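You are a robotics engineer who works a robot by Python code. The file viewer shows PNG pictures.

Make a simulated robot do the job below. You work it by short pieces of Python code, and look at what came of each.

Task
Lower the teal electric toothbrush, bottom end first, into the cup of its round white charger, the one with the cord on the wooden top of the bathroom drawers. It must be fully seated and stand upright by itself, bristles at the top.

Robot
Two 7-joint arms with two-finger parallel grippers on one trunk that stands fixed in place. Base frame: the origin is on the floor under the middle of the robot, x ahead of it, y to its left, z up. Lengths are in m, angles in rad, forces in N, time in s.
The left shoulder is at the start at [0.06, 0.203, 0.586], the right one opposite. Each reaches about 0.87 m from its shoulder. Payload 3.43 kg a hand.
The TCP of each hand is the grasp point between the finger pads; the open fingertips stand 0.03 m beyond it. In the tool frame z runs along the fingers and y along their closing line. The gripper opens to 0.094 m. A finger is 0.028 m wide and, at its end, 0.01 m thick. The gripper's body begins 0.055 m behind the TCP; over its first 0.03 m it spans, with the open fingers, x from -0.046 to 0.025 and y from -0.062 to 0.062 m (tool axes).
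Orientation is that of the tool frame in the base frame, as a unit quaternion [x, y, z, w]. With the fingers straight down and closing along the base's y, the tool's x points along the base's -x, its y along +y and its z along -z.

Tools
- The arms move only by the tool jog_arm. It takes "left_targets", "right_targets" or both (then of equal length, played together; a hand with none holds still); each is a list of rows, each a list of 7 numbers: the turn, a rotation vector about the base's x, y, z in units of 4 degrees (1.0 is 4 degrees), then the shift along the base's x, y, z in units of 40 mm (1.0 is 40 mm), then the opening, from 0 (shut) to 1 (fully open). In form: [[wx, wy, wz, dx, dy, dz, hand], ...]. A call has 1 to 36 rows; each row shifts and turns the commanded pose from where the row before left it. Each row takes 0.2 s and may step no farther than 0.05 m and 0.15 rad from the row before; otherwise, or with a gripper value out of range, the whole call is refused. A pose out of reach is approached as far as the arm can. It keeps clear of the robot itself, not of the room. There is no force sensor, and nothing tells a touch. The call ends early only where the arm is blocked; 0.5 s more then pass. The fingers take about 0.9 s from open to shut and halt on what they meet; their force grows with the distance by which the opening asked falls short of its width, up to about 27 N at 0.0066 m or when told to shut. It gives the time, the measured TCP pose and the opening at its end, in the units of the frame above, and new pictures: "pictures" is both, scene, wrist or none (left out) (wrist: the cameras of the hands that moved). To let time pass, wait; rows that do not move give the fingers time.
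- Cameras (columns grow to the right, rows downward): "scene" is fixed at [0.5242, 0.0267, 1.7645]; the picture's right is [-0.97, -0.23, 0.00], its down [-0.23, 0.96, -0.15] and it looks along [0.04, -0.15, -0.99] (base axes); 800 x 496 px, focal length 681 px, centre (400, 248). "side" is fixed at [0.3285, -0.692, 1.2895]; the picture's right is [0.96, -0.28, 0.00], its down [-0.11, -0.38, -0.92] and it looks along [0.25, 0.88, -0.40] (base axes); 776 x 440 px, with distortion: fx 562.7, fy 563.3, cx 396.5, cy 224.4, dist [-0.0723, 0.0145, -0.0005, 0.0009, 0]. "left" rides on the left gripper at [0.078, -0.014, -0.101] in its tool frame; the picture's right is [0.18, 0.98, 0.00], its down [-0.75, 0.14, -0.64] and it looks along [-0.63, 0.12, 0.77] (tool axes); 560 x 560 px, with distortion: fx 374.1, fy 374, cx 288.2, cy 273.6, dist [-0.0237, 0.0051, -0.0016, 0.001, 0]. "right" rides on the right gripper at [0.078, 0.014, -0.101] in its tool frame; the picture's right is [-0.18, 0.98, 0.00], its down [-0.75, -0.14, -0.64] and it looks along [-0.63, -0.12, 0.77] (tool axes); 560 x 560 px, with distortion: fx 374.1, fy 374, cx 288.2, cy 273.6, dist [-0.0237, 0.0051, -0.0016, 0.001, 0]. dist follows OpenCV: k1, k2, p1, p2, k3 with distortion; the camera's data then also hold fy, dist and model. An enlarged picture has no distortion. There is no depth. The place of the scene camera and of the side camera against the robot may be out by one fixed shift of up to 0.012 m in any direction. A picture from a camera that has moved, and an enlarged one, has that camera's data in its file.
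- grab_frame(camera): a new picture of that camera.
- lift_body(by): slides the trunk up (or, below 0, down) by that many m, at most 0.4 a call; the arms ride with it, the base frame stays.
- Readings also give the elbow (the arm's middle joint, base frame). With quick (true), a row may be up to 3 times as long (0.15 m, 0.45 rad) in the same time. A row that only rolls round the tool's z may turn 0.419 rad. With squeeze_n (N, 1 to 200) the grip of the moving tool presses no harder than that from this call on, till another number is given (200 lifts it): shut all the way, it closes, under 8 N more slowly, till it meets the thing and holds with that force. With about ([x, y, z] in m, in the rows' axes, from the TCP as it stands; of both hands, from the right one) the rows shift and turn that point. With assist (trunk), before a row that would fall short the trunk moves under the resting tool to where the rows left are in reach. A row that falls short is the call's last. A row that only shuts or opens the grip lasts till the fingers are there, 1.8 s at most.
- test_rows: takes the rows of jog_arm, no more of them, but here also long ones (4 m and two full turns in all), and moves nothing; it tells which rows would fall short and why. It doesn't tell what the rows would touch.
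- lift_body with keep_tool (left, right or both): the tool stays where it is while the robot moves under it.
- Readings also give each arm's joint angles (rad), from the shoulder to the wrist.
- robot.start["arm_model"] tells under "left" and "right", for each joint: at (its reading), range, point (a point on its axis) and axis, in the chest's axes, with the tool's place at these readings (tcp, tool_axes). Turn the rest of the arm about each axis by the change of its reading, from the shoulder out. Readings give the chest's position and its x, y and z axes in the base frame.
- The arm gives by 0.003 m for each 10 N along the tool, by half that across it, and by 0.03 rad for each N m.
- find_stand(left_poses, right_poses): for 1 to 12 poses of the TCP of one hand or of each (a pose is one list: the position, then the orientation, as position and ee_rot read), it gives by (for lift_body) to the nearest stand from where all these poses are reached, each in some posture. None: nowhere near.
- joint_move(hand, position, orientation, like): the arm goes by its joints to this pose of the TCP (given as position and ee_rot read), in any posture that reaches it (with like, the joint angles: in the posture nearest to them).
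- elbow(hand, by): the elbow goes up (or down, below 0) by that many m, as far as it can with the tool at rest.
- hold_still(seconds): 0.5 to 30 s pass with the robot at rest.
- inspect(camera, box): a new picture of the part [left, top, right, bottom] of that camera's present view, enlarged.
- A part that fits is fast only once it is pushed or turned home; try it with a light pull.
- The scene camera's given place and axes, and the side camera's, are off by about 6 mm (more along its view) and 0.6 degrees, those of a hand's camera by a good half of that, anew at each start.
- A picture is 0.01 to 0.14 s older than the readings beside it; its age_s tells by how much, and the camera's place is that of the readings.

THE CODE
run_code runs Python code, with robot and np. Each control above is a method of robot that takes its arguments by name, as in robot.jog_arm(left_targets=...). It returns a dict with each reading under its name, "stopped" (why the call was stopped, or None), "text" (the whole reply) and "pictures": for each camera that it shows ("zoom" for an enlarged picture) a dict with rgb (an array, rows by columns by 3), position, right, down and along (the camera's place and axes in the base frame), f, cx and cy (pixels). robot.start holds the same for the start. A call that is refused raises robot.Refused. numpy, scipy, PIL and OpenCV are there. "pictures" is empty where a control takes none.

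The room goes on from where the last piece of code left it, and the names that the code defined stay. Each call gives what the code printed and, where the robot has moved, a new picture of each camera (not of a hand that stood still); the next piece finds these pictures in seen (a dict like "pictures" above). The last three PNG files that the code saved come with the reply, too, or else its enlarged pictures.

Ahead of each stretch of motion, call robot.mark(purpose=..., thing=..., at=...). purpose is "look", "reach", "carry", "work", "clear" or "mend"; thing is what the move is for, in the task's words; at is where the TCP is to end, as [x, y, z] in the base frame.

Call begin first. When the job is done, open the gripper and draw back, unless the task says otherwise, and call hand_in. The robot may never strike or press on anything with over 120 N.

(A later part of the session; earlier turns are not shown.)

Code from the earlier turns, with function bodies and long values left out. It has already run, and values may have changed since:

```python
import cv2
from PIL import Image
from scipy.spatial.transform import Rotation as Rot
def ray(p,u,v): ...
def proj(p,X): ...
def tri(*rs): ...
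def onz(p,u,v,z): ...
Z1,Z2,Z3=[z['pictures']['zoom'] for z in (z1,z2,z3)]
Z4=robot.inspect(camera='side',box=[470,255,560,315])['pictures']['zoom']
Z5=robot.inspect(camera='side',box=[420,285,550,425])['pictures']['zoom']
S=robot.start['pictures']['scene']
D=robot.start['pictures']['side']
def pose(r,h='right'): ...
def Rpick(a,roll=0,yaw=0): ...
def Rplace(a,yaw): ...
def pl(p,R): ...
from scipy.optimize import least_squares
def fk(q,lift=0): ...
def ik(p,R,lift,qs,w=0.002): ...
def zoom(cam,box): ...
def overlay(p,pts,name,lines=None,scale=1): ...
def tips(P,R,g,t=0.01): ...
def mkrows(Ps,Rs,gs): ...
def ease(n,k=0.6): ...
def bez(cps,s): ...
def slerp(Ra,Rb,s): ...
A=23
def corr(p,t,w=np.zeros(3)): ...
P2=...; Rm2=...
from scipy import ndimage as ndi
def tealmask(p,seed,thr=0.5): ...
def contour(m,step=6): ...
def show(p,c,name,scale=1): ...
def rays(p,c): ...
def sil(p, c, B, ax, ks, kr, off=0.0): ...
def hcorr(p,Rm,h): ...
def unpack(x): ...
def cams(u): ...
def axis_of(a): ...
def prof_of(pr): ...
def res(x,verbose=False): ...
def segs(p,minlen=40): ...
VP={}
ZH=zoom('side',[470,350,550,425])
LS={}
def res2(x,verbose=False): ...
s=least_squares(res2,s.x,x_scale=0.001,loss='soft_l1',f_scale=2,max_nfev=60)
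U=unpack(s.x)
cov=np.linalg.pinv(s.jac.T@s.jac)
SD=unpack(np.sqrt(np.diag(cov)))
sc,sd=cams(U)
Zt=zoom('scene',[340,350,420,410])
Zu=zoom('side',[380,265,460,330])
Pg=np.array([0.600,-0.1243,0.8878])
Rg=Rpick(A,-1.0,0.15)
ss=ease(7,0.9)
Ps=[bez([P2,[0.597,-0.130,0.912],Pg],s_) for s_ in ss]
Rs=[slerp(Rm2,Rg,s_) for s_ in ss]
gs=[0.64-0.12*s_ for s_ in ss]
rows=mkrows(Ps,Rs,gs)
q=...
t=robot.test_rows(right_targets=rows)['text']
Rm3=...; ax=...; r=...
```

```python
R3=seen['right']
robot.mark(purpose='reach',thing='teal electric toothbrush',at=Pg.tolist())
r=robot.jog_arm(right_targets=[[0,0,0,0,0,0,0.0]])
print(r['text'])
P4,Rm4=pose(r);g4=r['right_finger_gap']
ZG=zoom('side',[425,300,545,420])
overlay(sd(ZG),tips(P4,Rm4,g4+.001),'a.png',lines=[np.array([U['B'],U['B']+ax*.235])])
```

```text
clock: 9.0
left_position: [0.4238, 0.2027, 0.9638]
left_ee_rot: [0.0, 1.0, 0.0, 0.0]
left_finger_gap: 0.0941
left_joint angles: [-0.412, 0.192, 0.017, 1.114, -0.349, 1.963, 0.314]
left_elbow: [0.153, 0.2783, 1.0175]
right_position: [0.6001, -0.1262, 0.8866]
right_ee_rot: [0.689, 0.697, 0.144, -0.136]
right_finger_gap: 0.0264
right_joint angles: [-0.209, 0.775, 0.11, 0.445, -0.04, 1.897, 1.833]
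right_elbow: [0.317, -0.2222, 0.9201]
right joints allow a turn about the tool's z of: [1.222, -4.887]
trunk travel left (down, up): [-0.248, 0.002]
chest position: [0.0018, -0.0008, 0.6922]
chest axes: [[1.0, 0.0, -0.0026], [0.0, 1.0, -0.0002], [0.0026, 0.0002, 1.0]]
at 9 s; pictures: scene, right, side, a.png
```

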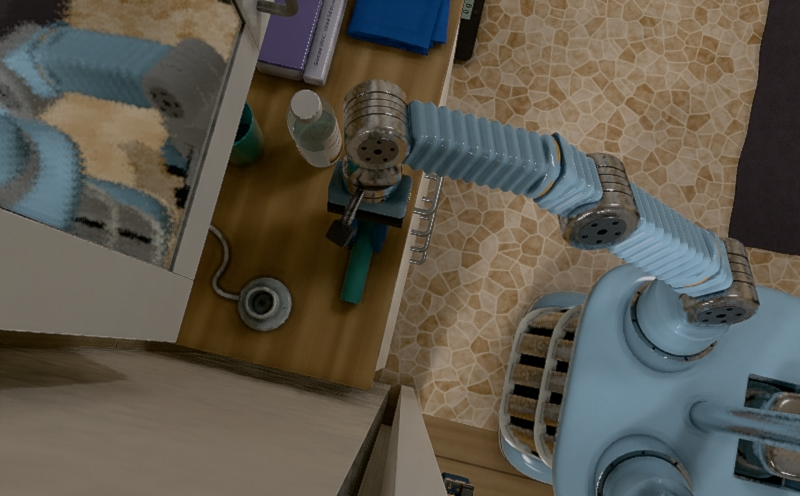

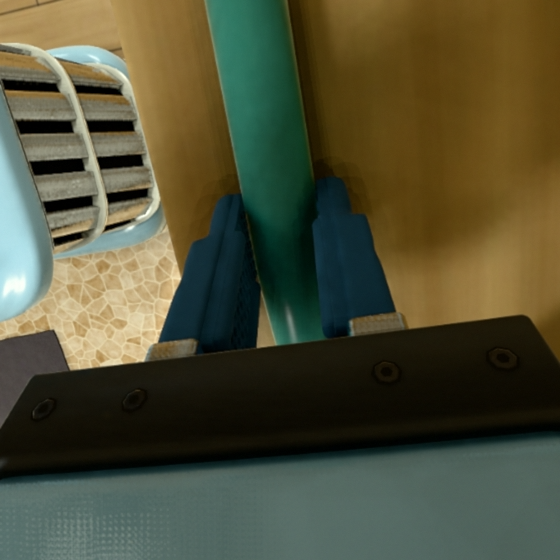

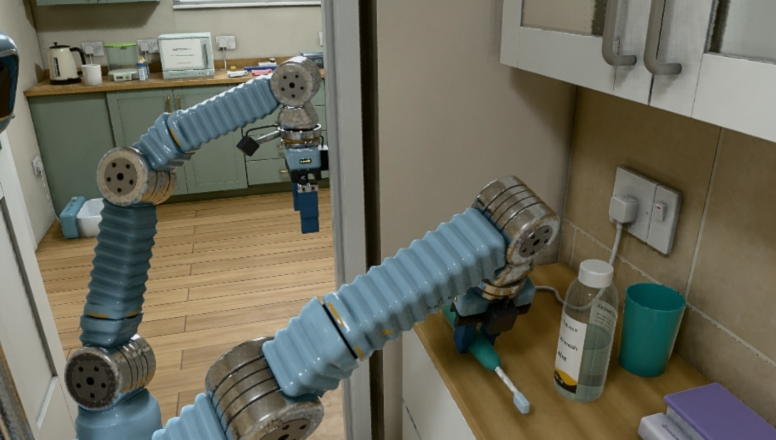

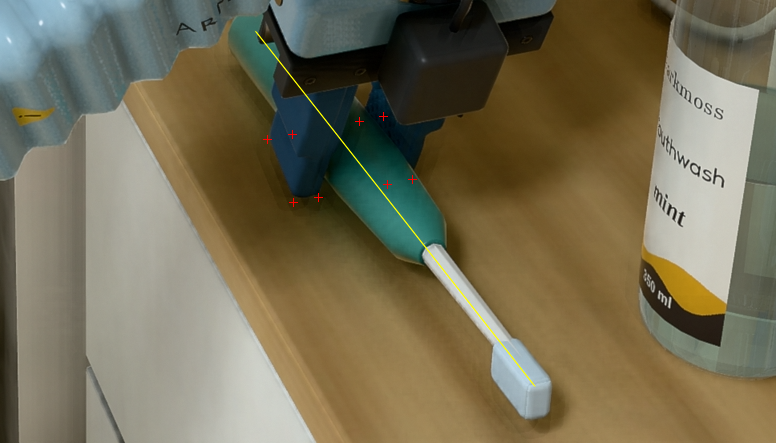

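```python
R4=seen['right']
Pt=np.array([0.6000,-0.1252,0.8876]);Rt=slerp(Rm3,Rm4,0.5)
Bt=Rt.T@(U['B']-Pt);axt=Rt.T@ax;axt[1]=0;axt/=np.linalg.norm(axt);Bt[1]=0
print(Bt,axt,np.degrees(np.arcsin(-axt[2])))
CUP=U['H1'].copy()
aeff=np.degrees(np.arcsin(-axt[2]));YAW=15
Rf=Rplace(aeff,YAW);print(Rf@axt)
Bover=CUP+[0,0,0.016];Pf=Bover-Rf@Bt;print(Pf)
n=24
ss=ease(n,0.6)
def sm(t): t=np.clip(t,0,1);return t
Ps=[bez([P4,P4+[-0.005,0,0.085],[0.615,-0.085,1.01],Pf+[-0.02,-0.012,0.022],Pf],s_) for s_ in ss]
def rs(s_):
    u=np.clip(s_,0,1);w=u**1.25
    return Rot.from_euler('y',-9*np.sin(np.pi*min(1,u/0.6)) if u<0.6 else 0,degrees=True).as_matrix()@slerp(Rm4,Rf,w)
Rs=[rs(s_) for s_ in ss]
rows=mkrows(Ps,Rs,[0]*(n+1))
print('max turn',max(np.linalg.norm(x[:3])*np.radians(4) for x in rows))
ks,kr=prof_of(U['prof'])
sb=np.linspace(0,0.24,25);rb=np.interp(sb,[0,.11,.15,.165,.21,.215,.24],[.0135,.0137,.011,.005,.004,.015,.015])
body=np.array([[x,y,z] for x in(-.025,.025) for y in(-.05,0,.05) for z in(-.055,-.11)]+[[-.05,y,z] for y in (-.02,.02) for z in(-.06,-.11)]+[[.078+a,.014+b,-.101+c] for a in(-.02,.02) for b in(-.02,.02) for c in(-.02,.02)]+[[x,y,.03] for x in(-.014,.014) for y in (-.024,.024)])
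def clear(X,rad):
    tab=np.where(X[:,0]>0.53,X[:,2]-0.85-rad,1).min()
    bot=(np.hypot(np.maximum(np.hypot(X[:,0]-.692,X[:,1]+.231)-.033,0),np.maximum(X[:,2]-1.025,0))-rad).min()
    cup=(np.hypot(np.maximum(np.hypot(X[:,0]-CUP[0],X[:,1]-CUP[1])-.021,0),np.maximum(X[:,2]-CUP[2],0))-rad*0).min()
    cab=(np.hypot(np.maximum(0.665-X[:,0],0),np.maximum(1.195-X[:,2],0))-rad).min()
    wall=(0.076-X[:,1]-rad).min()
    return np.array([tab,bot,cup,cab,wall]).round(3)
q=np.array(r['right_joint angles'])
for p,R in zip(Ps,Rs):
    q,ep,er=ik(p+[0,0,.003],R,0.107,q)
    X=p+(Bt+sb[:,None]*axt)@R.T
    print(p.round(3),X[0].round(3),q.round(2),round(ep,4),clear(X,rb),clear(p+body@R.T,0))
print(robot.test_rows(right_targets=rows)['text'])
```

```text
[0.0802 0.     0.0599] [-0.9004  0.     -0.435 ] 25.784122555846906
[-0. -0.  1.]
[ 0.6937 -0.0039  0.9984]
max turn 0.12965432657666542
[ 0.6   -0.126  0.887] [ 0.6   -0.029  0.862] [-0.21  0.8   0.11  0.41 -0.04  1.92  1.83] 0.0 [-0.001  0.044  0.096  0.311  0.092] [0.003 0.025 0.114 0.162 0.143]
[ 0.6   -0.126  0.893] [ 0.599 -0.029  0.868] [-0.22  0.79  0.11  0.39 -0.05  1.92  1.82] 0.0 [0.005 0.043 0.096 0.304 0.092] [0.009 0.027 0.114 0.156 0.142]
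[ 0.6   -0.126  0.901] [ 0.598 -0.029  0.875] [-0.24  0.79  0.1   0.38 -0.07  1.91  1.79] 0.0 [0.012 0.041 0.097 0.293 0.092] [0.017 0.031 0.113 0.15  0.139]
[ 0.599 -0.125  0.911] [ 0.597 -0.029  0.882] [-0.25  0.78  0.09  0.37 -0.09  1.9   1.75] 0.0 [0.019 0.037 0.098 0.279 0.091] [0.025 0.037 0.113 0.144 0.135]
[ 0.6   -0.123  0.921] [ 0.596 -0.028  0.89 ] [-0.28  0.77  0.08  0.36 -0.12  1.89  1.7 ] 0.0 [0.026 0.032 0.099 0.264 0.091] [0.034 0.043 0.112 0.14  0.13 ]
[ 0.601 -0.121  0.932] [ 0.595 -0.027  0.897] [-0.31  0.76  0.07  0.36 -0.16  1.87  1.65] 0.0 [0.033 0.026 0.1   0.246 0.09 ] [0.044 0.054 0.112 0.138 0.124]
[ 0.602 -0.117  0.942] [ 0.595 -0.026  0.903] [-0.34  0.75  0.06  0.34 -0.19  1.85  1.59] 0.0 [0.04  0.019 0.101 0.227 0.088] [0.054 0.057 0.112 0.139 0.116]
[ 0.604 -0.113  0.953] [ 0.596 -0.024  0.909] [-0.37  0.76  0.04  0.29 -0.23  1.84  1.52] 0.0 [0.045 0.011 0.101 0.207 0.086] [0.065 0.061 0.111 0.131 0.108]
[ 0.607 -0.107  0.963] [ 0.597 -0.021  0.913] [-0.41  0.79  0.02  0.22 -0.27  1.84  1.44] 0.0006 [0.05  0.001 0.101 0.186 0.084] [0.075 0.066 0.111 0.121 0.099]
[ 0.612 -0.101  0.972] [ 0.599 -0.018  0.917] [-0.44  0.79  0.    0.22 -0.31  1.81  1.36] 0.0019 [ 0.054 -0.01   0.099  0.166  0.081] [0.085 0.073 0.111 0.111 0.089]
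[ 0.616 -0.093  0.981] [ 0.602 -0.015  0.92 ] [-0.47  0.79 -0.01  0.22 -0.35  1.77  1.28] 0.0037 [ 0.056 -0.009  0.097  0.147  0.078] [0.092 0.084 0.11  0.102 0.08 ]
[ 0.622 -0.085  0.988] [ 0.606 -0.012  0.922] [-0.5   0.8  -0.02  0.22 -0.39  1.73  1.2 ] 0.006 [0.058 0.008 0.094 0.129 0.074] [0.099 0.09  0.109 0.094 0.07 ]
[ 0.629 -0.076  0.995] [ 0.61  -0.009  0.922] [-0.52  0.81 -0.02  0.22 -0.43  1.7   1.12] 0.0086 [0.059 0.027 0.09  0.113 0.071] [0.105 0.095 0.107 0.088 0.062]
[ 0.636 -0.066  1.   ] [ 0.615 -0.006  0.923] [-0.54  0.82 -0.01  0.22 -0.47  1.66  1.03] 0.0111 [0.059 0.048 0.086 0.099 0.068] [0.11  0.102 0.106 0.083 0.055]
[ 0.643 -0.057  1.004] [ 0.621 -0.003  0.922] [-0.55  0.83 -0.    0.22 -0.5   1.62  0.94] 0.0126 [0.059 0.071 0.08  0.086 0.065] [0.114 0.111 0.105 0.081 0.05 ]
[ 0.651 -0.047  1.006] [ 0.631 -0.     0.92 ] [-0.57  0.84  0.    0.22 -0.53  1.56  0.85] 0.01 [0.057 0.094 0.07  0.073 0.063] [0.117 0.115 0.104 0.079 0.047]
[ 0.658 -0.039  1.008] [0.642 0.002 0.918] [-0.58  0.85  0.01  0.22 -0.56  1.5   0.76] 0.0068 [0.054 0.115 0.06  0.062 0.061] [0.119 0.118 0.1   0.079 0.045]
[ 0.665 -0.031  1.008] [0.653 0.003 0.915] [-0.58  0.86  0.01  0.22 -0.57  1.44  0.67] 0.0033 [0.052 0.135 0.049 0.053 0.06 ] [0.121 0.122 0.096 0.081 0.046]
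[ 0.672 -0.024  1.008] [0.664 0.004 0.912] [-0.58  0.82  0.02  0.33 -0.59  1.34  0.61] 0.0 [0.049 0.15  0.039 0.047 0.059] [0.122 0.125 0.093 0.084 0.048]
[ 0.677 -0.018  1.007] [0.675 0.004 0.91 ] [-0.58  0.73  0.02  0.55 -0.61  1.17  0.59] 0.0 [0.046 0.161 0.03  0.042 0.058] [0.123 0.129 0.091 0.089 0.047]
[ 0.682 -0.013  1.006] [0.685 0.004 0.907] [-0.57  0.68  0.03  0.68 -0.64  1.05  0.55] 0.0 [0.044 0.17  0.024 0.039 0.058] [0.121 0.132 0.09  0.094 0.045]
[ 0.686 -0.009  1.004] [0.694 0.004 0.905] [-0.56  0.64  0.04  0.77 -0.66  0.94  0.5 ] 0.0 [0.041 0.176 0.021 0.038 0.059] [0.113 0.134 0.09  0.1   0.044]
[ 0.69  -0.007  1.002] [0.701 0.003 0.903] [-0.54  0.62  0.05  0.84 -0.67  0.86  0.46] 0.0 [0.04  0.181 0.019 0.038 0.06 ] [0.106 0.136 0.089 0.106 0.044]
[ 0.692 -0.005  1.   ] [0.707 0.002 0.901] [-0.53  0.6   0.05  0.89 -0.68  0.79  0.42] 0.0 [0.038 0.184 0.017 0.039 0.061] [0.1   0.137 0.089 0.109 0.042]
[ 0.694 -0.004  0.998] [0.712 0.001 0.9  ] [-0.52  0.58  0.06  0.94 -0.69  0.73  0.39] 0.0 [0.037 0.186 0.016 0.04  0.06 ] [0.095 0.136 0.089 0.111 0.042]
right hand would fall short: row 10, 11, 12, 13, 14 (row 10: the arm is stretched; short by 0.014 m and 0.105 rad; another posture of the arm reaches the last pose; with assist the robot looks for a place from which the rows are in reach)
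at 9 s; pictures: scene, side
```

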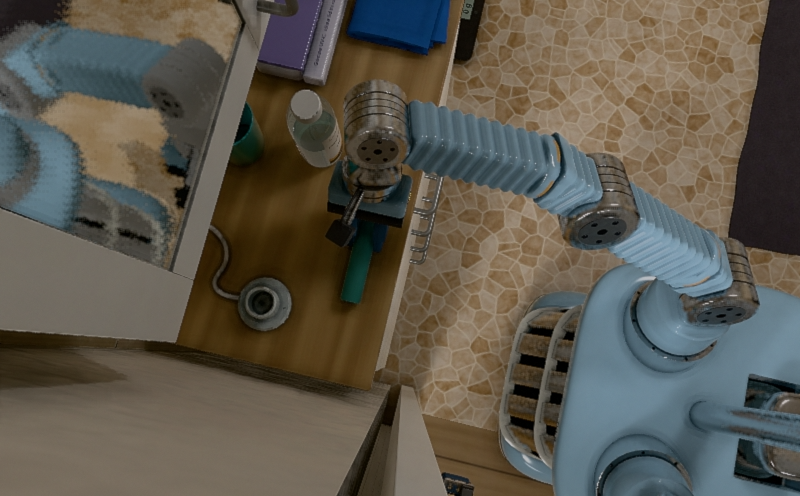

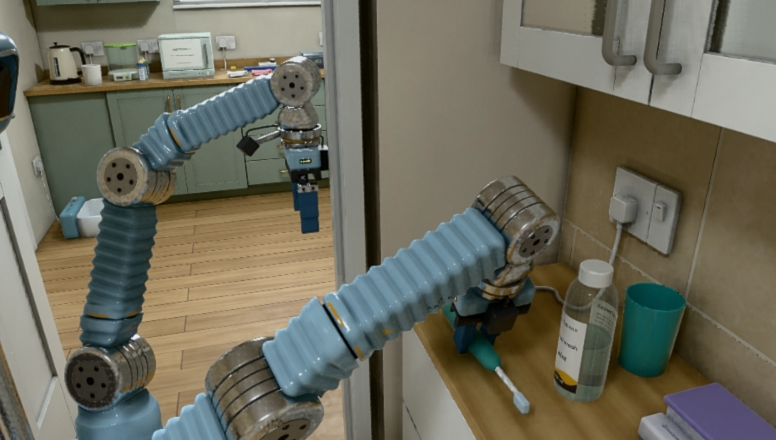

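```python
a0=Rm4@axt
tilt=np.cross(a0,[0,0,1]);tilt=tilt/np.linalg.norm(tilt)*np.arccos(a0[2])
Rrem=Rot.from_rotvec(tilt).inv().as_matrix()@Rf@Rm4.T
spin=Rot.from_matrix(Rrem).as_rotvec();print(np.degrees(tilt),np.degrees(spin),a0)
n=22
ss=ease(n,0.7)
Ps=[bez([P4,P4+[-0.008,0,0.075],[0.585,-0.09,1.0],Pf+[-0.045,-0.02,0.02],Pf],s_) for s_ in ss]
def rs(u):
    wt=(lambda v:0.35*v**1.3+0.65*(3*v**2-2*v**3))(u)
    wp=1-(1-u)**1.25
    return Rot.from_rotvec(tilt*wt).as_matrix()@Rot.from_rotvec(spin*wp).as_matrix()@Rm4
Rs=[rs(s_) for s_ in ss]
rows=mkrows(Ps,Rs,[0]*(n+1))
print('max turn',max(np.linalg.norm(x[:3])*np.radians(4) for x in rows))
q=np.array(r['right_joint angles'])
for p,R in zip(Ps,Rs):
    q,ep,er=ik(p+[0,0,.003],R,0.107,q)
    X=p+(Bt+sb[:,None]*axt)@R.T
    print(p.round(3),X[0].round(3),q.round(2),round(ep,4),clear(X,rb),clear(p+body@R.T,0))
print(robot.test_rows(right_targets=rows)['text'])
```

```text
[-87.0522  -0.7108   0.    ] [   0.8461 -103.6268    5.331 ] [ 0.0082 -0.9986  0.0514]
max turn 0.17131826709788134
[ 0.6   -0.126  0.887] [ 0.6   -0.029  0.862] [-0.21  0.8   0.11  0.41 -0.04  1.92  1.83] 0.0 [-0.001  0.044  0.096  0.311  0.092] [0.003 0.025 0.114 0.162 0.143]
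[ 0.6   -0.126  0.892] [ 0.6   -0.029  0.867] [-0.21  0.74  0.11  0.5  -0.05  1.85  1.82] 0.0 [0.004 0.044 0.095 0.306 0.092] [0.008 0.029 0.114 0.157 0.143]
[ 0.599 -0.126  0.899] [ 0.6   -0.029  0.874] [-0.22  0.68  0.11  0.59 -0.06  1.77  1.8 ] 0.0 [0.01  0.044 0.095 0.297 0.092] [0.014 0.034 0.113 0.152 0.141]
[ 0.598 -0.125  0.908] [ 0.601 -0.029  0.881] [-0.24  0.62  0.1   0.68 -0.09  1.68  1.78] 0.0 [0.018 0.043 0.095 0.285 0.091] [0.021 0.042 0.113 0.149 0.138]
[ 0.597 -0.123  0.918] [ 0.601 -0.028  0.888] [-0.26  0.56  0.1   0.76 -0.13  1.59  1.76] 0.0 [0.025 0.042 0.094 0.27  0.09 ] [0.03  0.053 0.113 0.148 0.132]
[ 0.596 -0.121  0.929] [ 0.602 -0.027  0.895] [-0.29  0.51  0.09  0.84 -0.19  1.5   1.74] 0.0 [0.032 0.041 0.093 0.252 0.089] [0.04  0.064 0.114 0.152 0.124]
[ 0.596 -0.117  0.94 ] [ 0.604 -0.025  0.901] [-0.34  0.46  0.08  0.92 -0.27  1.41  1.73] 0.0 [0.038 0.039 0.092 0.231 0.088] [0.051 0.074 0.115 0.151 0.114]
[ 0.596 -0.112  0.951] [ 0.606 -0.023  0.906] [-0.38  0.41  0.08  0.99 -0.37  1.32  1.71] 0.0 [0.042 0.036 0.09  0.207 0.086] [0.062 0.082 0.116 0.147 0.102]
[ 0.598 -0.106  0.962] [ 0.61  -0.021  0.909] [-0.43  0.38  0.07  1.05 -0.47  1.24  1.69] 0.0 [0.046 0.033 0.088 0.182 0.084] [0.073 0.092 0.117 0.143 0.09 ]
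[ 0.601 -0.098  0.972] [ 0.614 -0.019  0.912] [-0.48  0.36  0.06  1.11 -0.59  1.16  1.66] 0.0 [0.048 0.029 0.084 0.157 0.081] [0.081 0.103 0.118 0.141 0.077]
[ 0.605 -0.089  0.98 ] [ 0.62  -0.017  0.913] [-0.52  0.35  0.06  1.16 -0.7   1.09  1.62] 0.0 [0.049 0.035 0.079 0.131 0.079] [0.09  0.107 0.118 0.142 0.066]
[ 0.61  -0.079  0.988] [ 0.627 -0.015  0.913] [-0.55  0.35  0.06  1.19 -0.8   1.02  1.56] 0.0 [0.05  0.051 0.072 0.107 0.077] [0.098 0.109 0.116 0.144 0.058]
[ 0.617 -0.069  0.994] [ 0.635 -0.013  0.913] [-0.56  0.35  0.06  1.22 -0.89  0.96  1.48] 0.0 [0.05  0.072 0.065 0.085 0.075] [0.105 0.112 0.115 0.142 0.054]
[ 0.626 -0.059  0.999] [ 0.644 -0.011  0.913] [-0.57  0.37  0.06  1.23 -0.95  0.9   1.38] 0.0 [0.049 0.094 0.056 0.067 0.073] [0.112 0.118 0.112 0.137 0.052]
[ 0.635 -0.049  1.002] [ 0.653 -0.009  0.912] [-0.56  0.38  0.07  1.22 -0.98  0.85  1.26] 0.0 [0.049 0.116 0.048 0.052 0.071] [0.117 0.126 0.107 0.131 0.054]
[ 0.644 -0.039  1.005] [ 0.663 -0.007  0.912] [-0.54  0.41  0.1   1.2  -0.99  0.81  1.13] 0.0 [0.048 0.134 0.04  0.042 0.07 ] [0.12  0.127 0.102 0.126 0.057]
[ 0.654 -0.03   1.006] [ 0.673 -0.006  0.91 ] [-0.52  0.44  0.12  1.16 -0.98  0.78  0.99] 0.0 [0.047 0.148 0.032 0.037 0.068] [0.103 0.128 0.099 0.123 0.058]
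[ 0.663 -0.023  1.006] [ 0.682 -0.004  0.909] [-0.49  0.47  0.16  1.12 -0.96  0.76  0.85] 0.0 [0.046 0.159 0.027 0.035 0.066] [0.101 0.129 0.096 0.122 0.054]
[ 0.672 -0.016  1.005] [ 0.691 -0.002  0.907] [-0.46  0.5   0.19  1.07 -0.93  0.76  0.73] 0.0 [0.044 0.169 0.023 0.034 0.065] [0.1   0.131 0.094 0.121 0.052]
[ 0.679 -0.012  1.003] [ 0.698 -0.001  0.905] [-0.44  0.53  0.23  1.03 -0.9   0.76  0.62] 0.0 [0.042 0.176 0.021 0.035 0.064] [0.098 0.134 0.093 0.117 0.049]
[ 0.686 -0.008  1.001] [ 0.704 -0.     0.903] [-0.42  0.56  0.25  0.99 -0.88  0.77  0.54] 0.0 [0.04  0.181 0.019 0.037 0.063] [0.097 0.136 0.091 0.114 0.045]
[ 0.69  -0.005  1.   ] [0.709 0.001 0.902] [-0.41  0.58  0.27  0.96 -0.87  0.77  0.48] 0.0 [0.038 0.184 0.017 0.038 0.062] [0.096 0.136 0.09  0.112 0.043]
[ 0.694 -0.004  0.998] [0.712 0.001 0.9  ] [-0.41  0.59  0.28  0.94 -0.86  0.78  0.45] 0.0 [0.037 0.186 0.016 0.04  0.06 ] [0.095 0.136 0.089 0.111 0.042]
every row is in reach
at 9 s; pictures: scene, side
```

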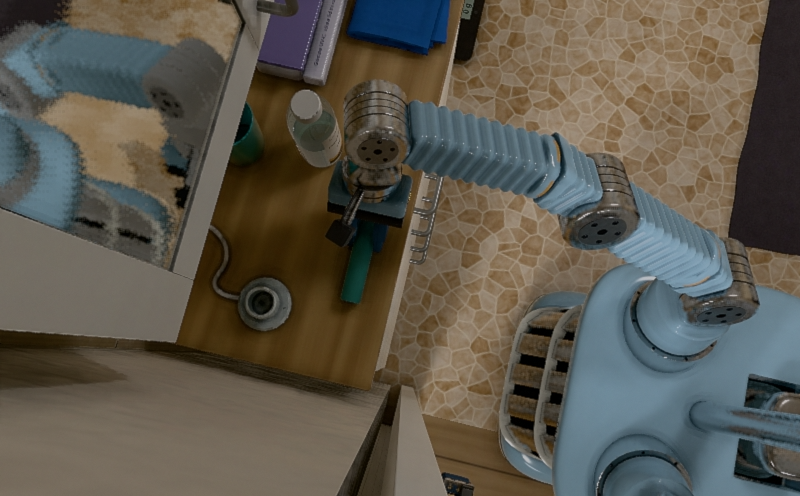

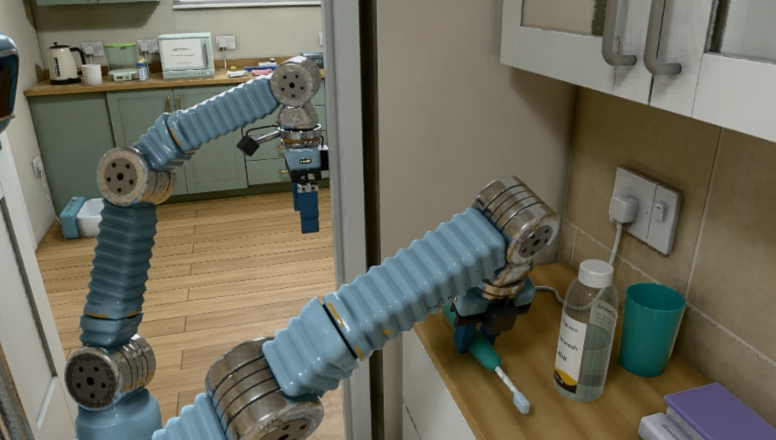

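```python
n=28
ss=ease(n,0.7)
Ps=[bez([P4,P4+[-0.008,0,0.075],[0.585,-0.09,1.0],Pf+[-0.045,-0.02,0.02],Pf],s_) for s_ in ss]
Rs=[rs(s_) for s_ in ss]
rows=mkrows(Ps,Rs,[0]*(n+1))
print('max turn',max(np.linalg.norm(x[:3])*np.radians(4) for x in rows))
t=robot.test_rows(right_targets=rows)['text'];print(t)
if 'every row' in t:
    robot.mark(purpose='carry',thing='teal electric toothbrush',at=Pf.tolist())
    r=robot.jog_arm(right_targets=rows)
    print(r['text'])
    P5,Rm5=pose(r);print(P5-Pf,np.degrees(Rot.from_matrix(Rm5@Rf.T).as_rotvec()))
```

```text
max turn 0.13471715595427008
every row is in reach
clock: 15.0
left_position: [0.4239, 0.203, 0.9638]
left_ee_rot: [0.0, 1.0, 0.0, 0.0]
left_finger_gap: 0.0941
left_joint angles: [-0.412, 0.192, 0.017, 1.114, -0.349, 1.963, 0.314]
left_elbow: [0.153, 0.2783, 1.0175]
right_position: [0.696, -0.0026, 0.999]
right_ee_rot: [-0.11, 0.839, 0.074, 0.527]
right_finger_gap: 0.0264
right_joint angles: [-0.428, 0.581, 0.241, 0.946, -0.831, 0.763, 0.447]
right_elbow: [0.2544, -0.2003, 0.9785]
right joints allow a turn about the tool's z of: [3.316, -3.491]
trunk travel left (down, up): [-0.248, 0.002]
chest position: [0.0018, -0.0006, 0.6922]
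chest axes: [[1.0, 0.0, -0.0025], [0.0, 1.0, -0.0005], [0.0025, 0.0005, 1.0]]
[0.0023 0.0013 0.0006] [0.4858 0.0116 0.2351]
at 15 s; pictures: scene, right, side
```

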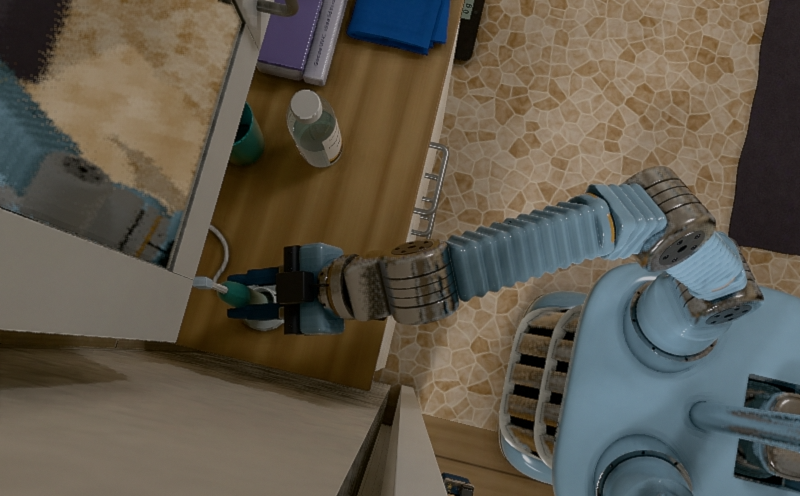

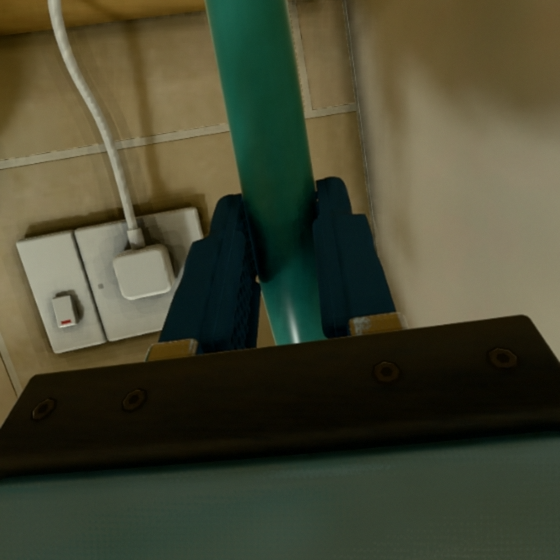

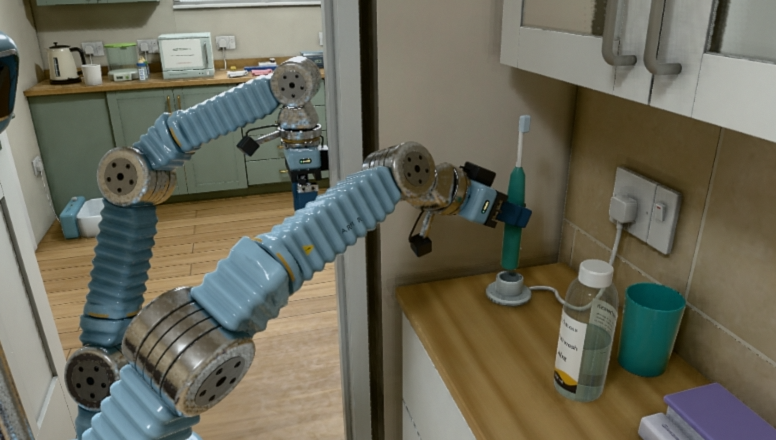

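```python
R5=seen['right']
ZI=zoom('side',[470,225,550,310]);ZJ=zoom('scene',[185,255,305,338]);ZK=zoom('side',[470,105,570,310])
def circ(c,rad,n=48):
    t=np.linspace(0,2*np.pi,n+1);return np.array(c)+rad*np.stack([np.cos(t),np.sin(t),0*t],1)
Bn=P5+Rm5@Bt;an=Rm5@axt;print(Bn,an,CUP)
Ls=[circ(CUP,.016),circ(Bn,.0133),np.array([Bn,Bn+an*.24]),circ(Bn+an*.1494,.011),circ(Bn+an*.1624,.005)]
overlay(sd(ZI),[],'a.png',lines=Ls,scale=2);overlay(sc(ZJ),[],'b.png',lines=Ls,scale=2);overlay(sd(ZK),[],'c.png',lines=Ls,scale=2)
```

```text
[0.7144 0.0032 0.9008] [ 0.0002 -0.0085  1.    ] [0.7121 0.001  0.8842]
at 15 s; pictures: a.png, b.png, c.png
```

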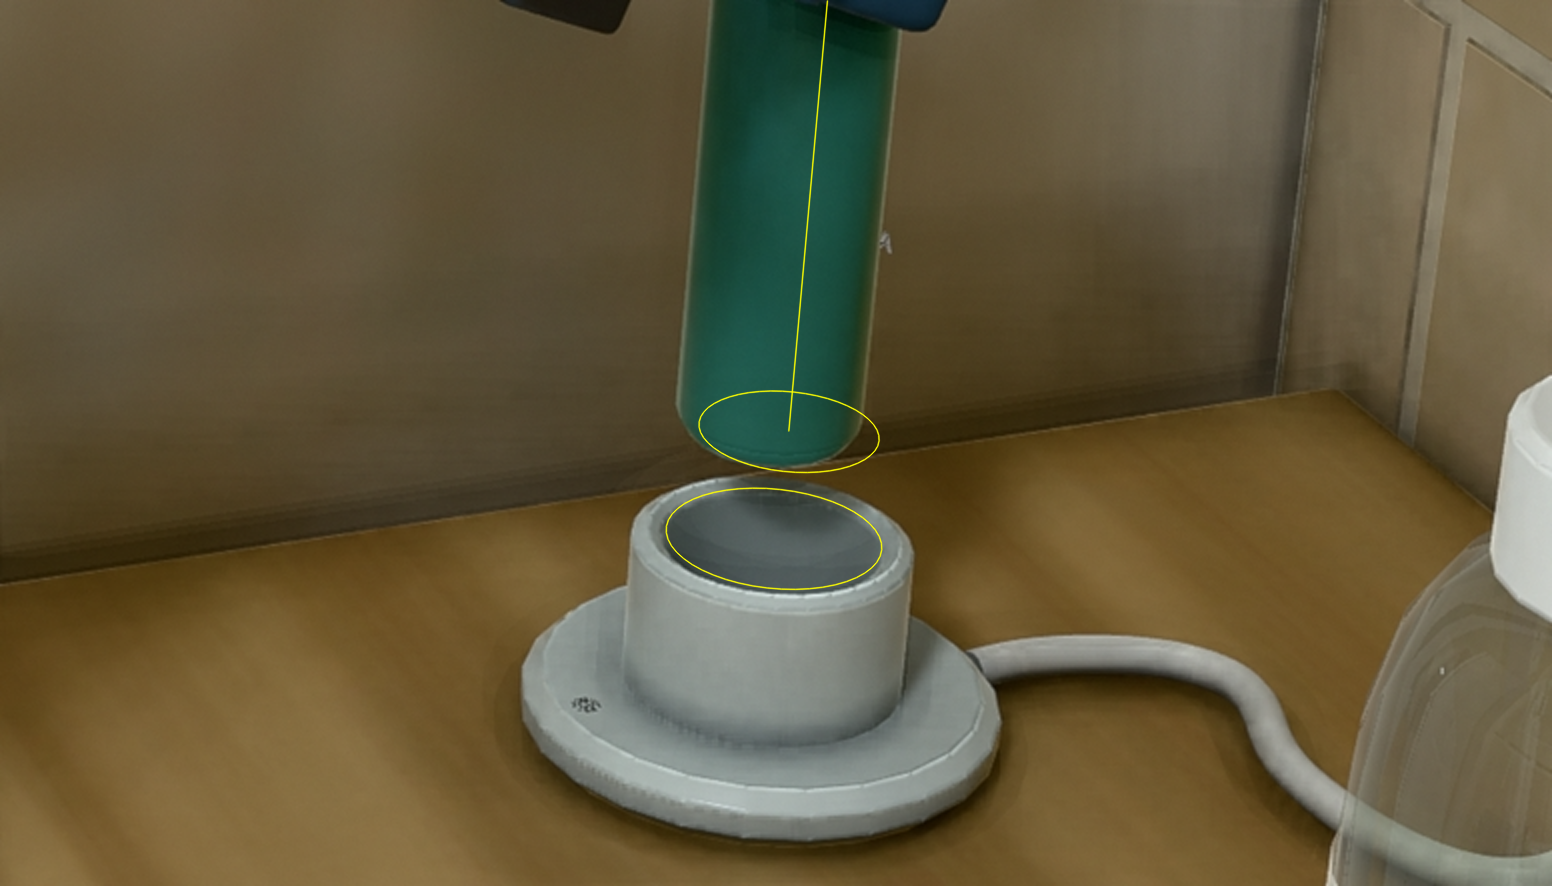

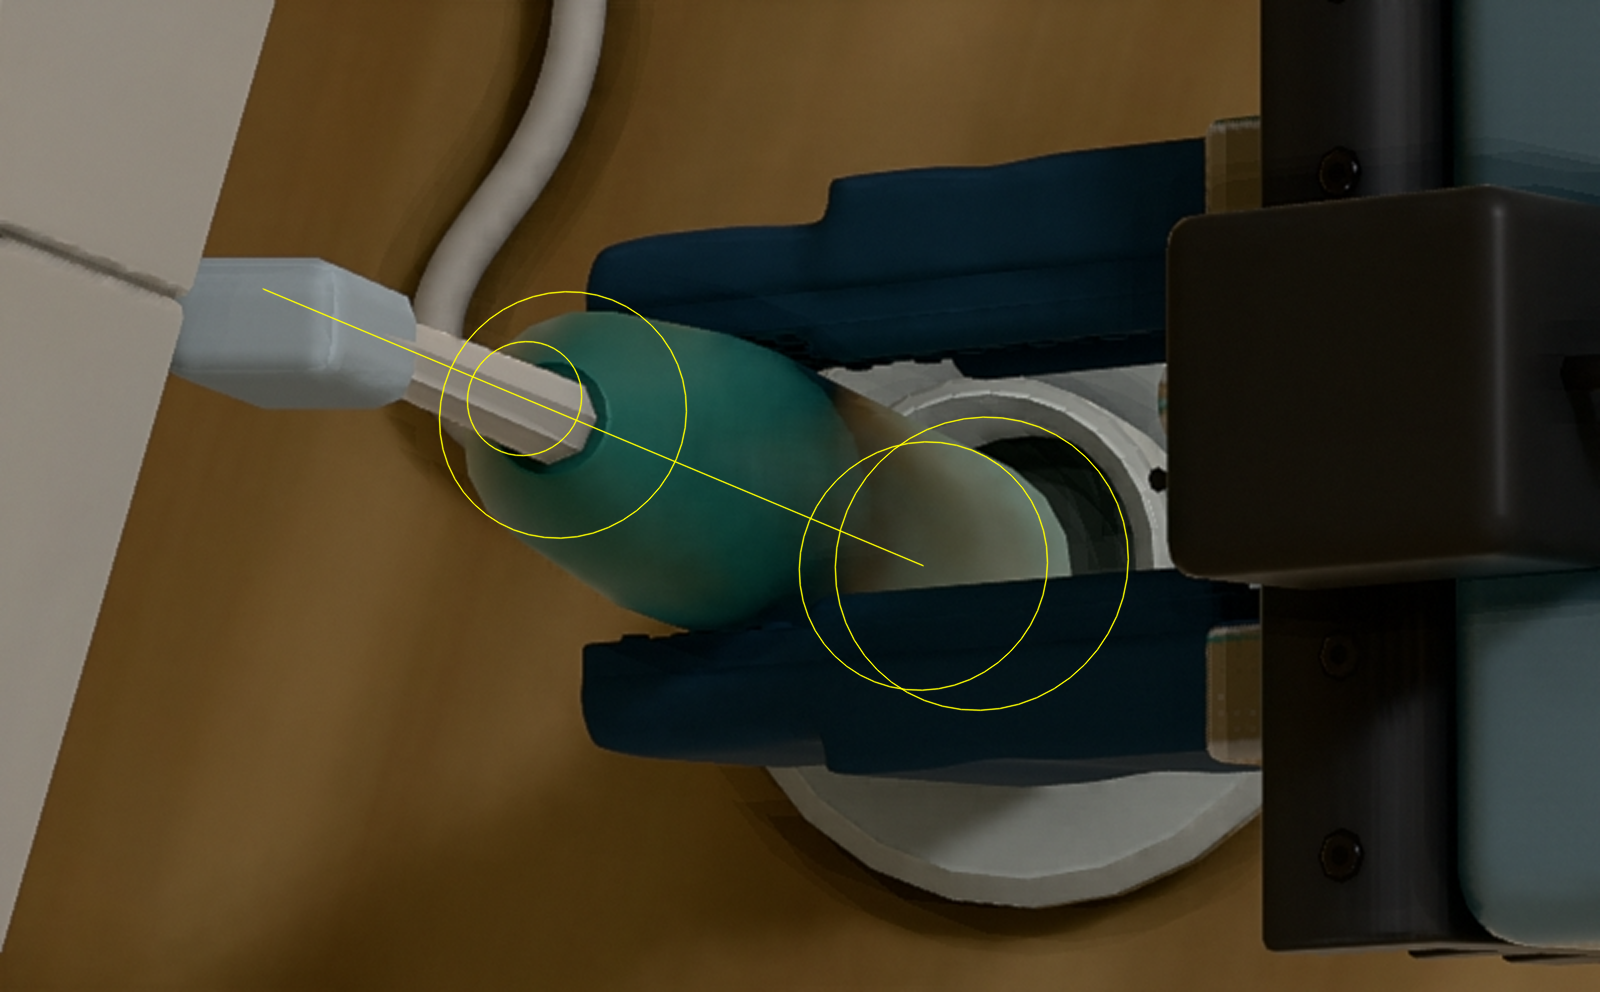

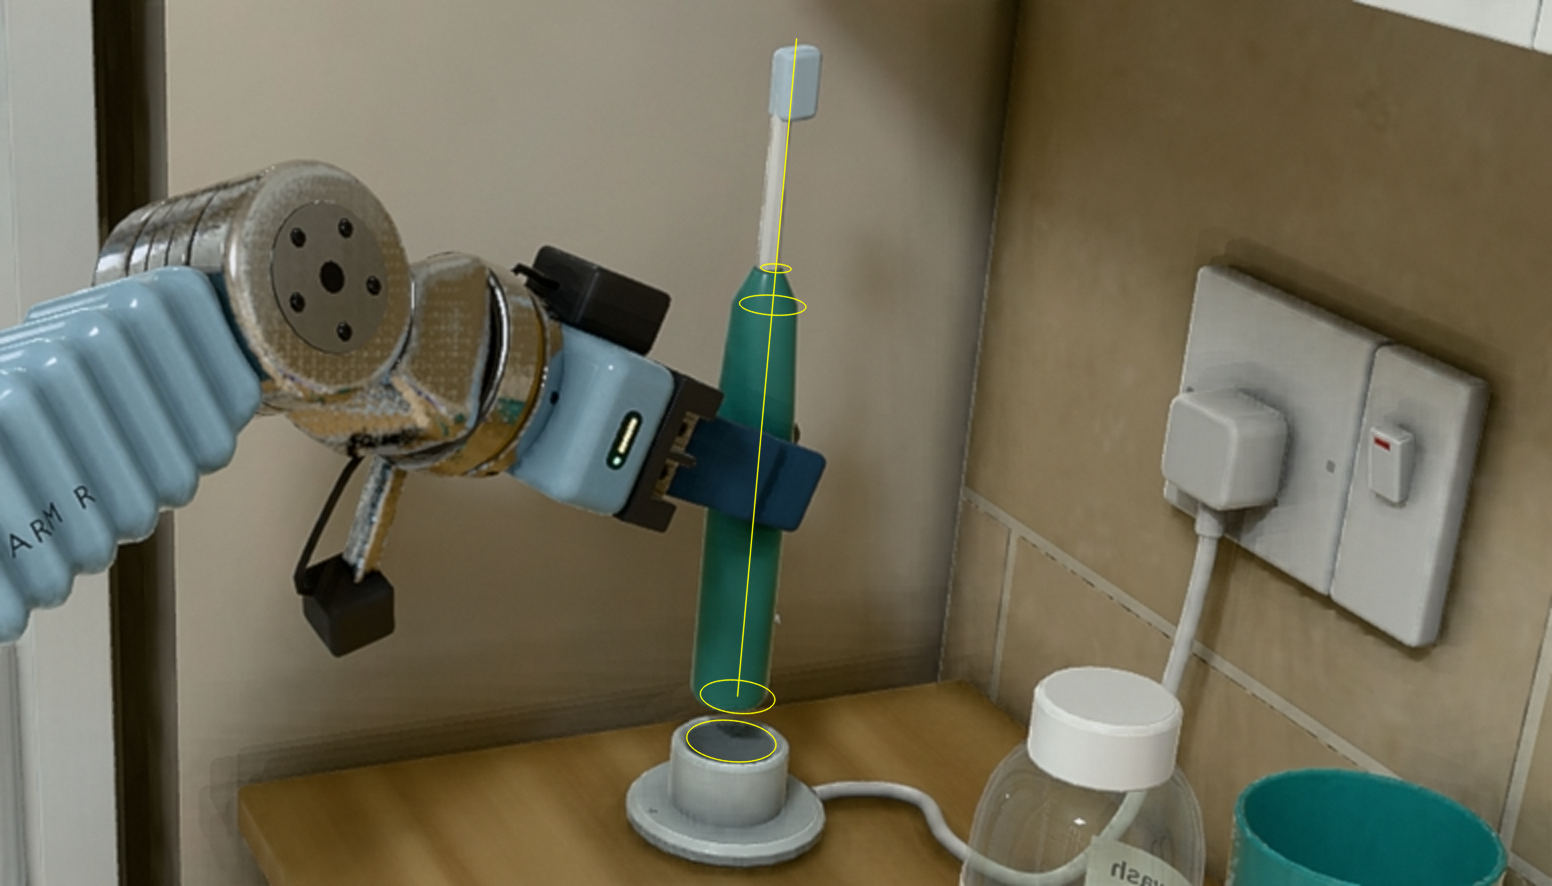

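```python
def crop(p,box,k,lines=None):
    q=dict(p);l,t,rr,b=box
    im=cv2.resize(np.ascontiguousarray(p['rgb'][t:b,l:rr]),None,fx=k,fy=k,interpolation=cv2.INTER_CUBIC)
    q['rgb']=im;q['f']=p['f']*k;q['cx']=(p['cx']-l)*k;q['cy']=(p['cy']-t)*k
    return q
def edgefit(p,c,rad,win=0.0008,sign=0,arc=(0,360),n=60):
    g=cv2.GaussianBlur(p['rgb'].astype(np.float32).mean(2),(0,0),0.8);out=[]
    for t in np.radians(np.linspace(*arc,n,endpoint=False)):
        rs_=np.linspace(rad-win,rad+win,41)
        uv=proj(p,c+rs_[:,None]*np.array([np.cos(t),np.sin(t),0]))-0.5
        v=ndi.map_coordinates(g,[uv[:,1],uv[:,0]],order=1);dv=np.gradient(v)
        i=np.argmax(dv*sign) if sign else np.argmax(np.abs(dv));out.append(uv[i])
    return np.array(out)
c1=crop(sc(Z1),(260,170,460,355),5);c4=crop(sd(Z4),(235,100,465,240),5)
Ls=[circ(CUP,.0187),circ(CUP-[0,0,.0015],.0205),circ(CUP-[0,0,.002],.016)]
overlay(c1,[CUP],'a.png',lines=Ls);overlay(c4,[CUP],'b.png',lines=Ls)
```

```text
at 15 s; pictures: a.png, b.png
```

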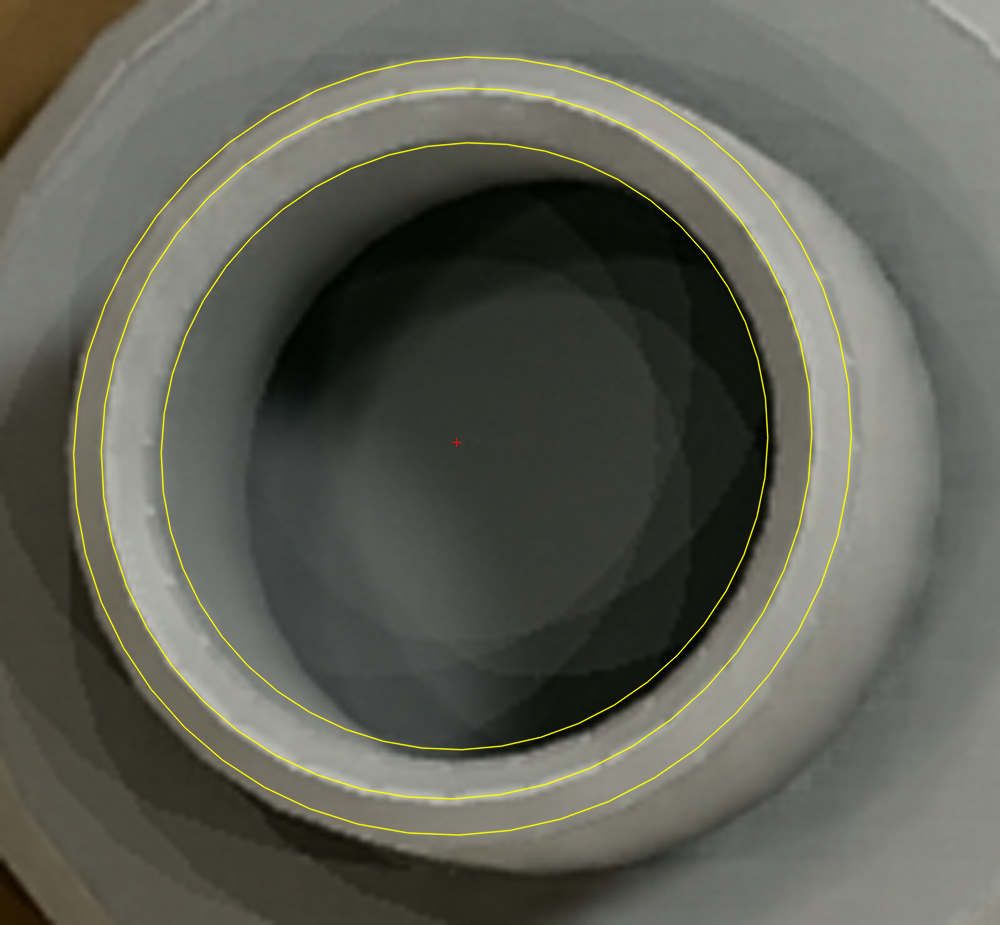

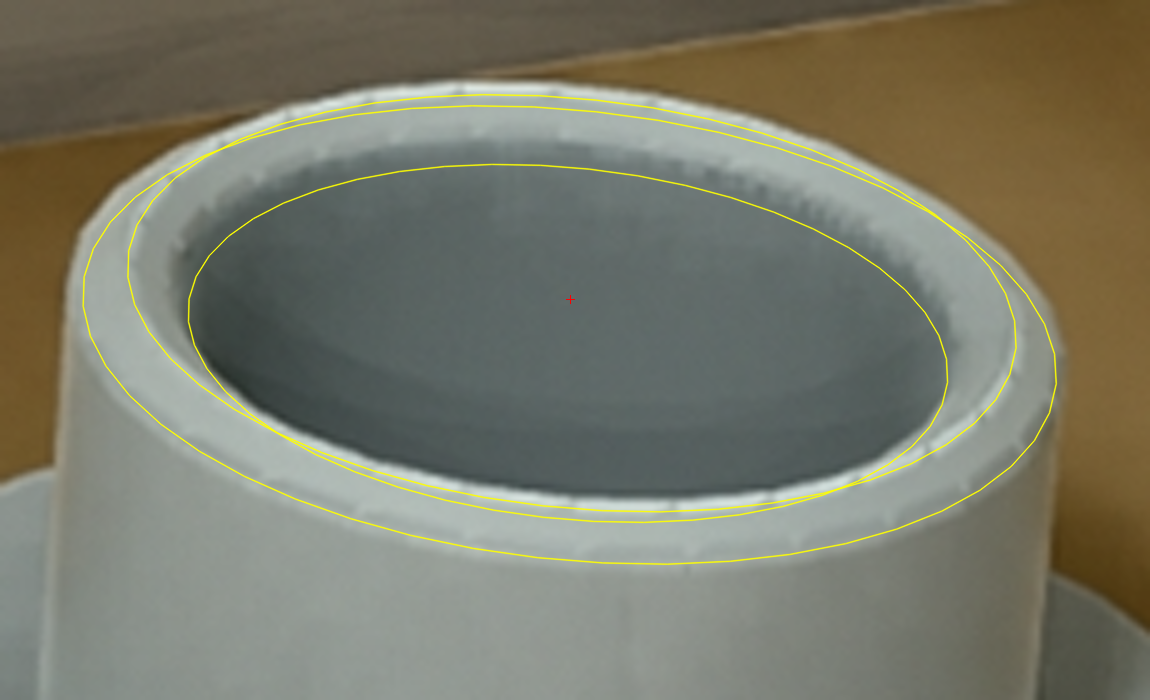

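```python
CUP=tri(ray(c1,457,443),ray(c4,566,296))[0];print('cup',CUP,tri(ray(c1,457,443),ray(c4,566,296))[1])
cI=contour(tealmask(ZI,(390,120)),5);cI=cI[cI[:,1]>22]
cK=contour(tealmask(ZK,(381,175)),3);cK=cK[(cK[:,1]<188)&(cK[:,1]>137)]
cJ=np.array([(600,311),(640,314),(700,327),(770,345),(835,385),(900,415),(990,459),(1034,487),(1058,520),(1071,570),(467,470),(485,507),(540,552),(620,600),(690,629)])/2-0.5
def fitbrush(obs,pts,B0):
    def f(x):
        a=np.array([x[3],x[4],1]);a/=np.linalg.norm(a)
        o=[sil(p,c,x[:3],a,ks,kr+x[5],off)/sg for p,c,off,sg in obs]
        for p,s_,uv,sg in pts:
            X=x[:3]+a*s_;o.append((proj(p,X)[0]-uv)/p['f']*np.linalg.norm(X-p['position'])/sg)
        return np.r_[np.concatenate(o),x[5]/.0003]
    s_=least_squares(f,np.r_[B0,0,0,0],x_scale=.001,loss='soft_l1')
    return s_.x,np.sqrt(np.diag(np.linalg.inv(s_.jac.T@s_.jac))),s_.fun
x,e,fn=fitbrush([(sd(ZI),cI,.0004,.0006),(sd(ZK),cK,.0005,.0008),(sc(ZJ),cJ,0,.0003)],[(sc(ZJ),.1624,(551/2,416/2),.0003)],Bn)
print(x,e,np.std(fn),fn[-18:].round(1));print('offset',x[:3]-CUP)
Bn=x[:3];an=np.array([x[3],x[4],1]);an/=np.linalg.norm(an)
Ls=[circ(CUP,.0187),circ(Bn,.0125),circ(Bn+an*.0015,.0135),np.array([Bn,Bn+an*.24]),circ(Bn+an*.1494,.011),circ(Bn+an*.1624,.005)]
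overlay(sd(ZI),[],'a.png',lines=Ls,scale=2);overlay(sc(ZJ),[],'b.png',lines=Ls,scale=2)
```

```text
cup [0.712  0.0011 0.8843] [9.902720860712005e-06, 9.90272086084172e-06]
[ 0.7112  0.0041  0.901   0.0053 -0.0079  0.    ] [0.0001 0.0002 0.0002 0.0014 0.0016 0.0001] 0.28111560282137427 [-0.9  0.5  0.3  0.8 -1.2 -0.4  0.1  0.1  0.   0.1  0.1  0.2  0.3 -0.7
 -0.  -1.2 -0.5  0. ]
offset [-0.0008  0.003   0.0167]
at 15 s; pictures: a.png, b.png
```

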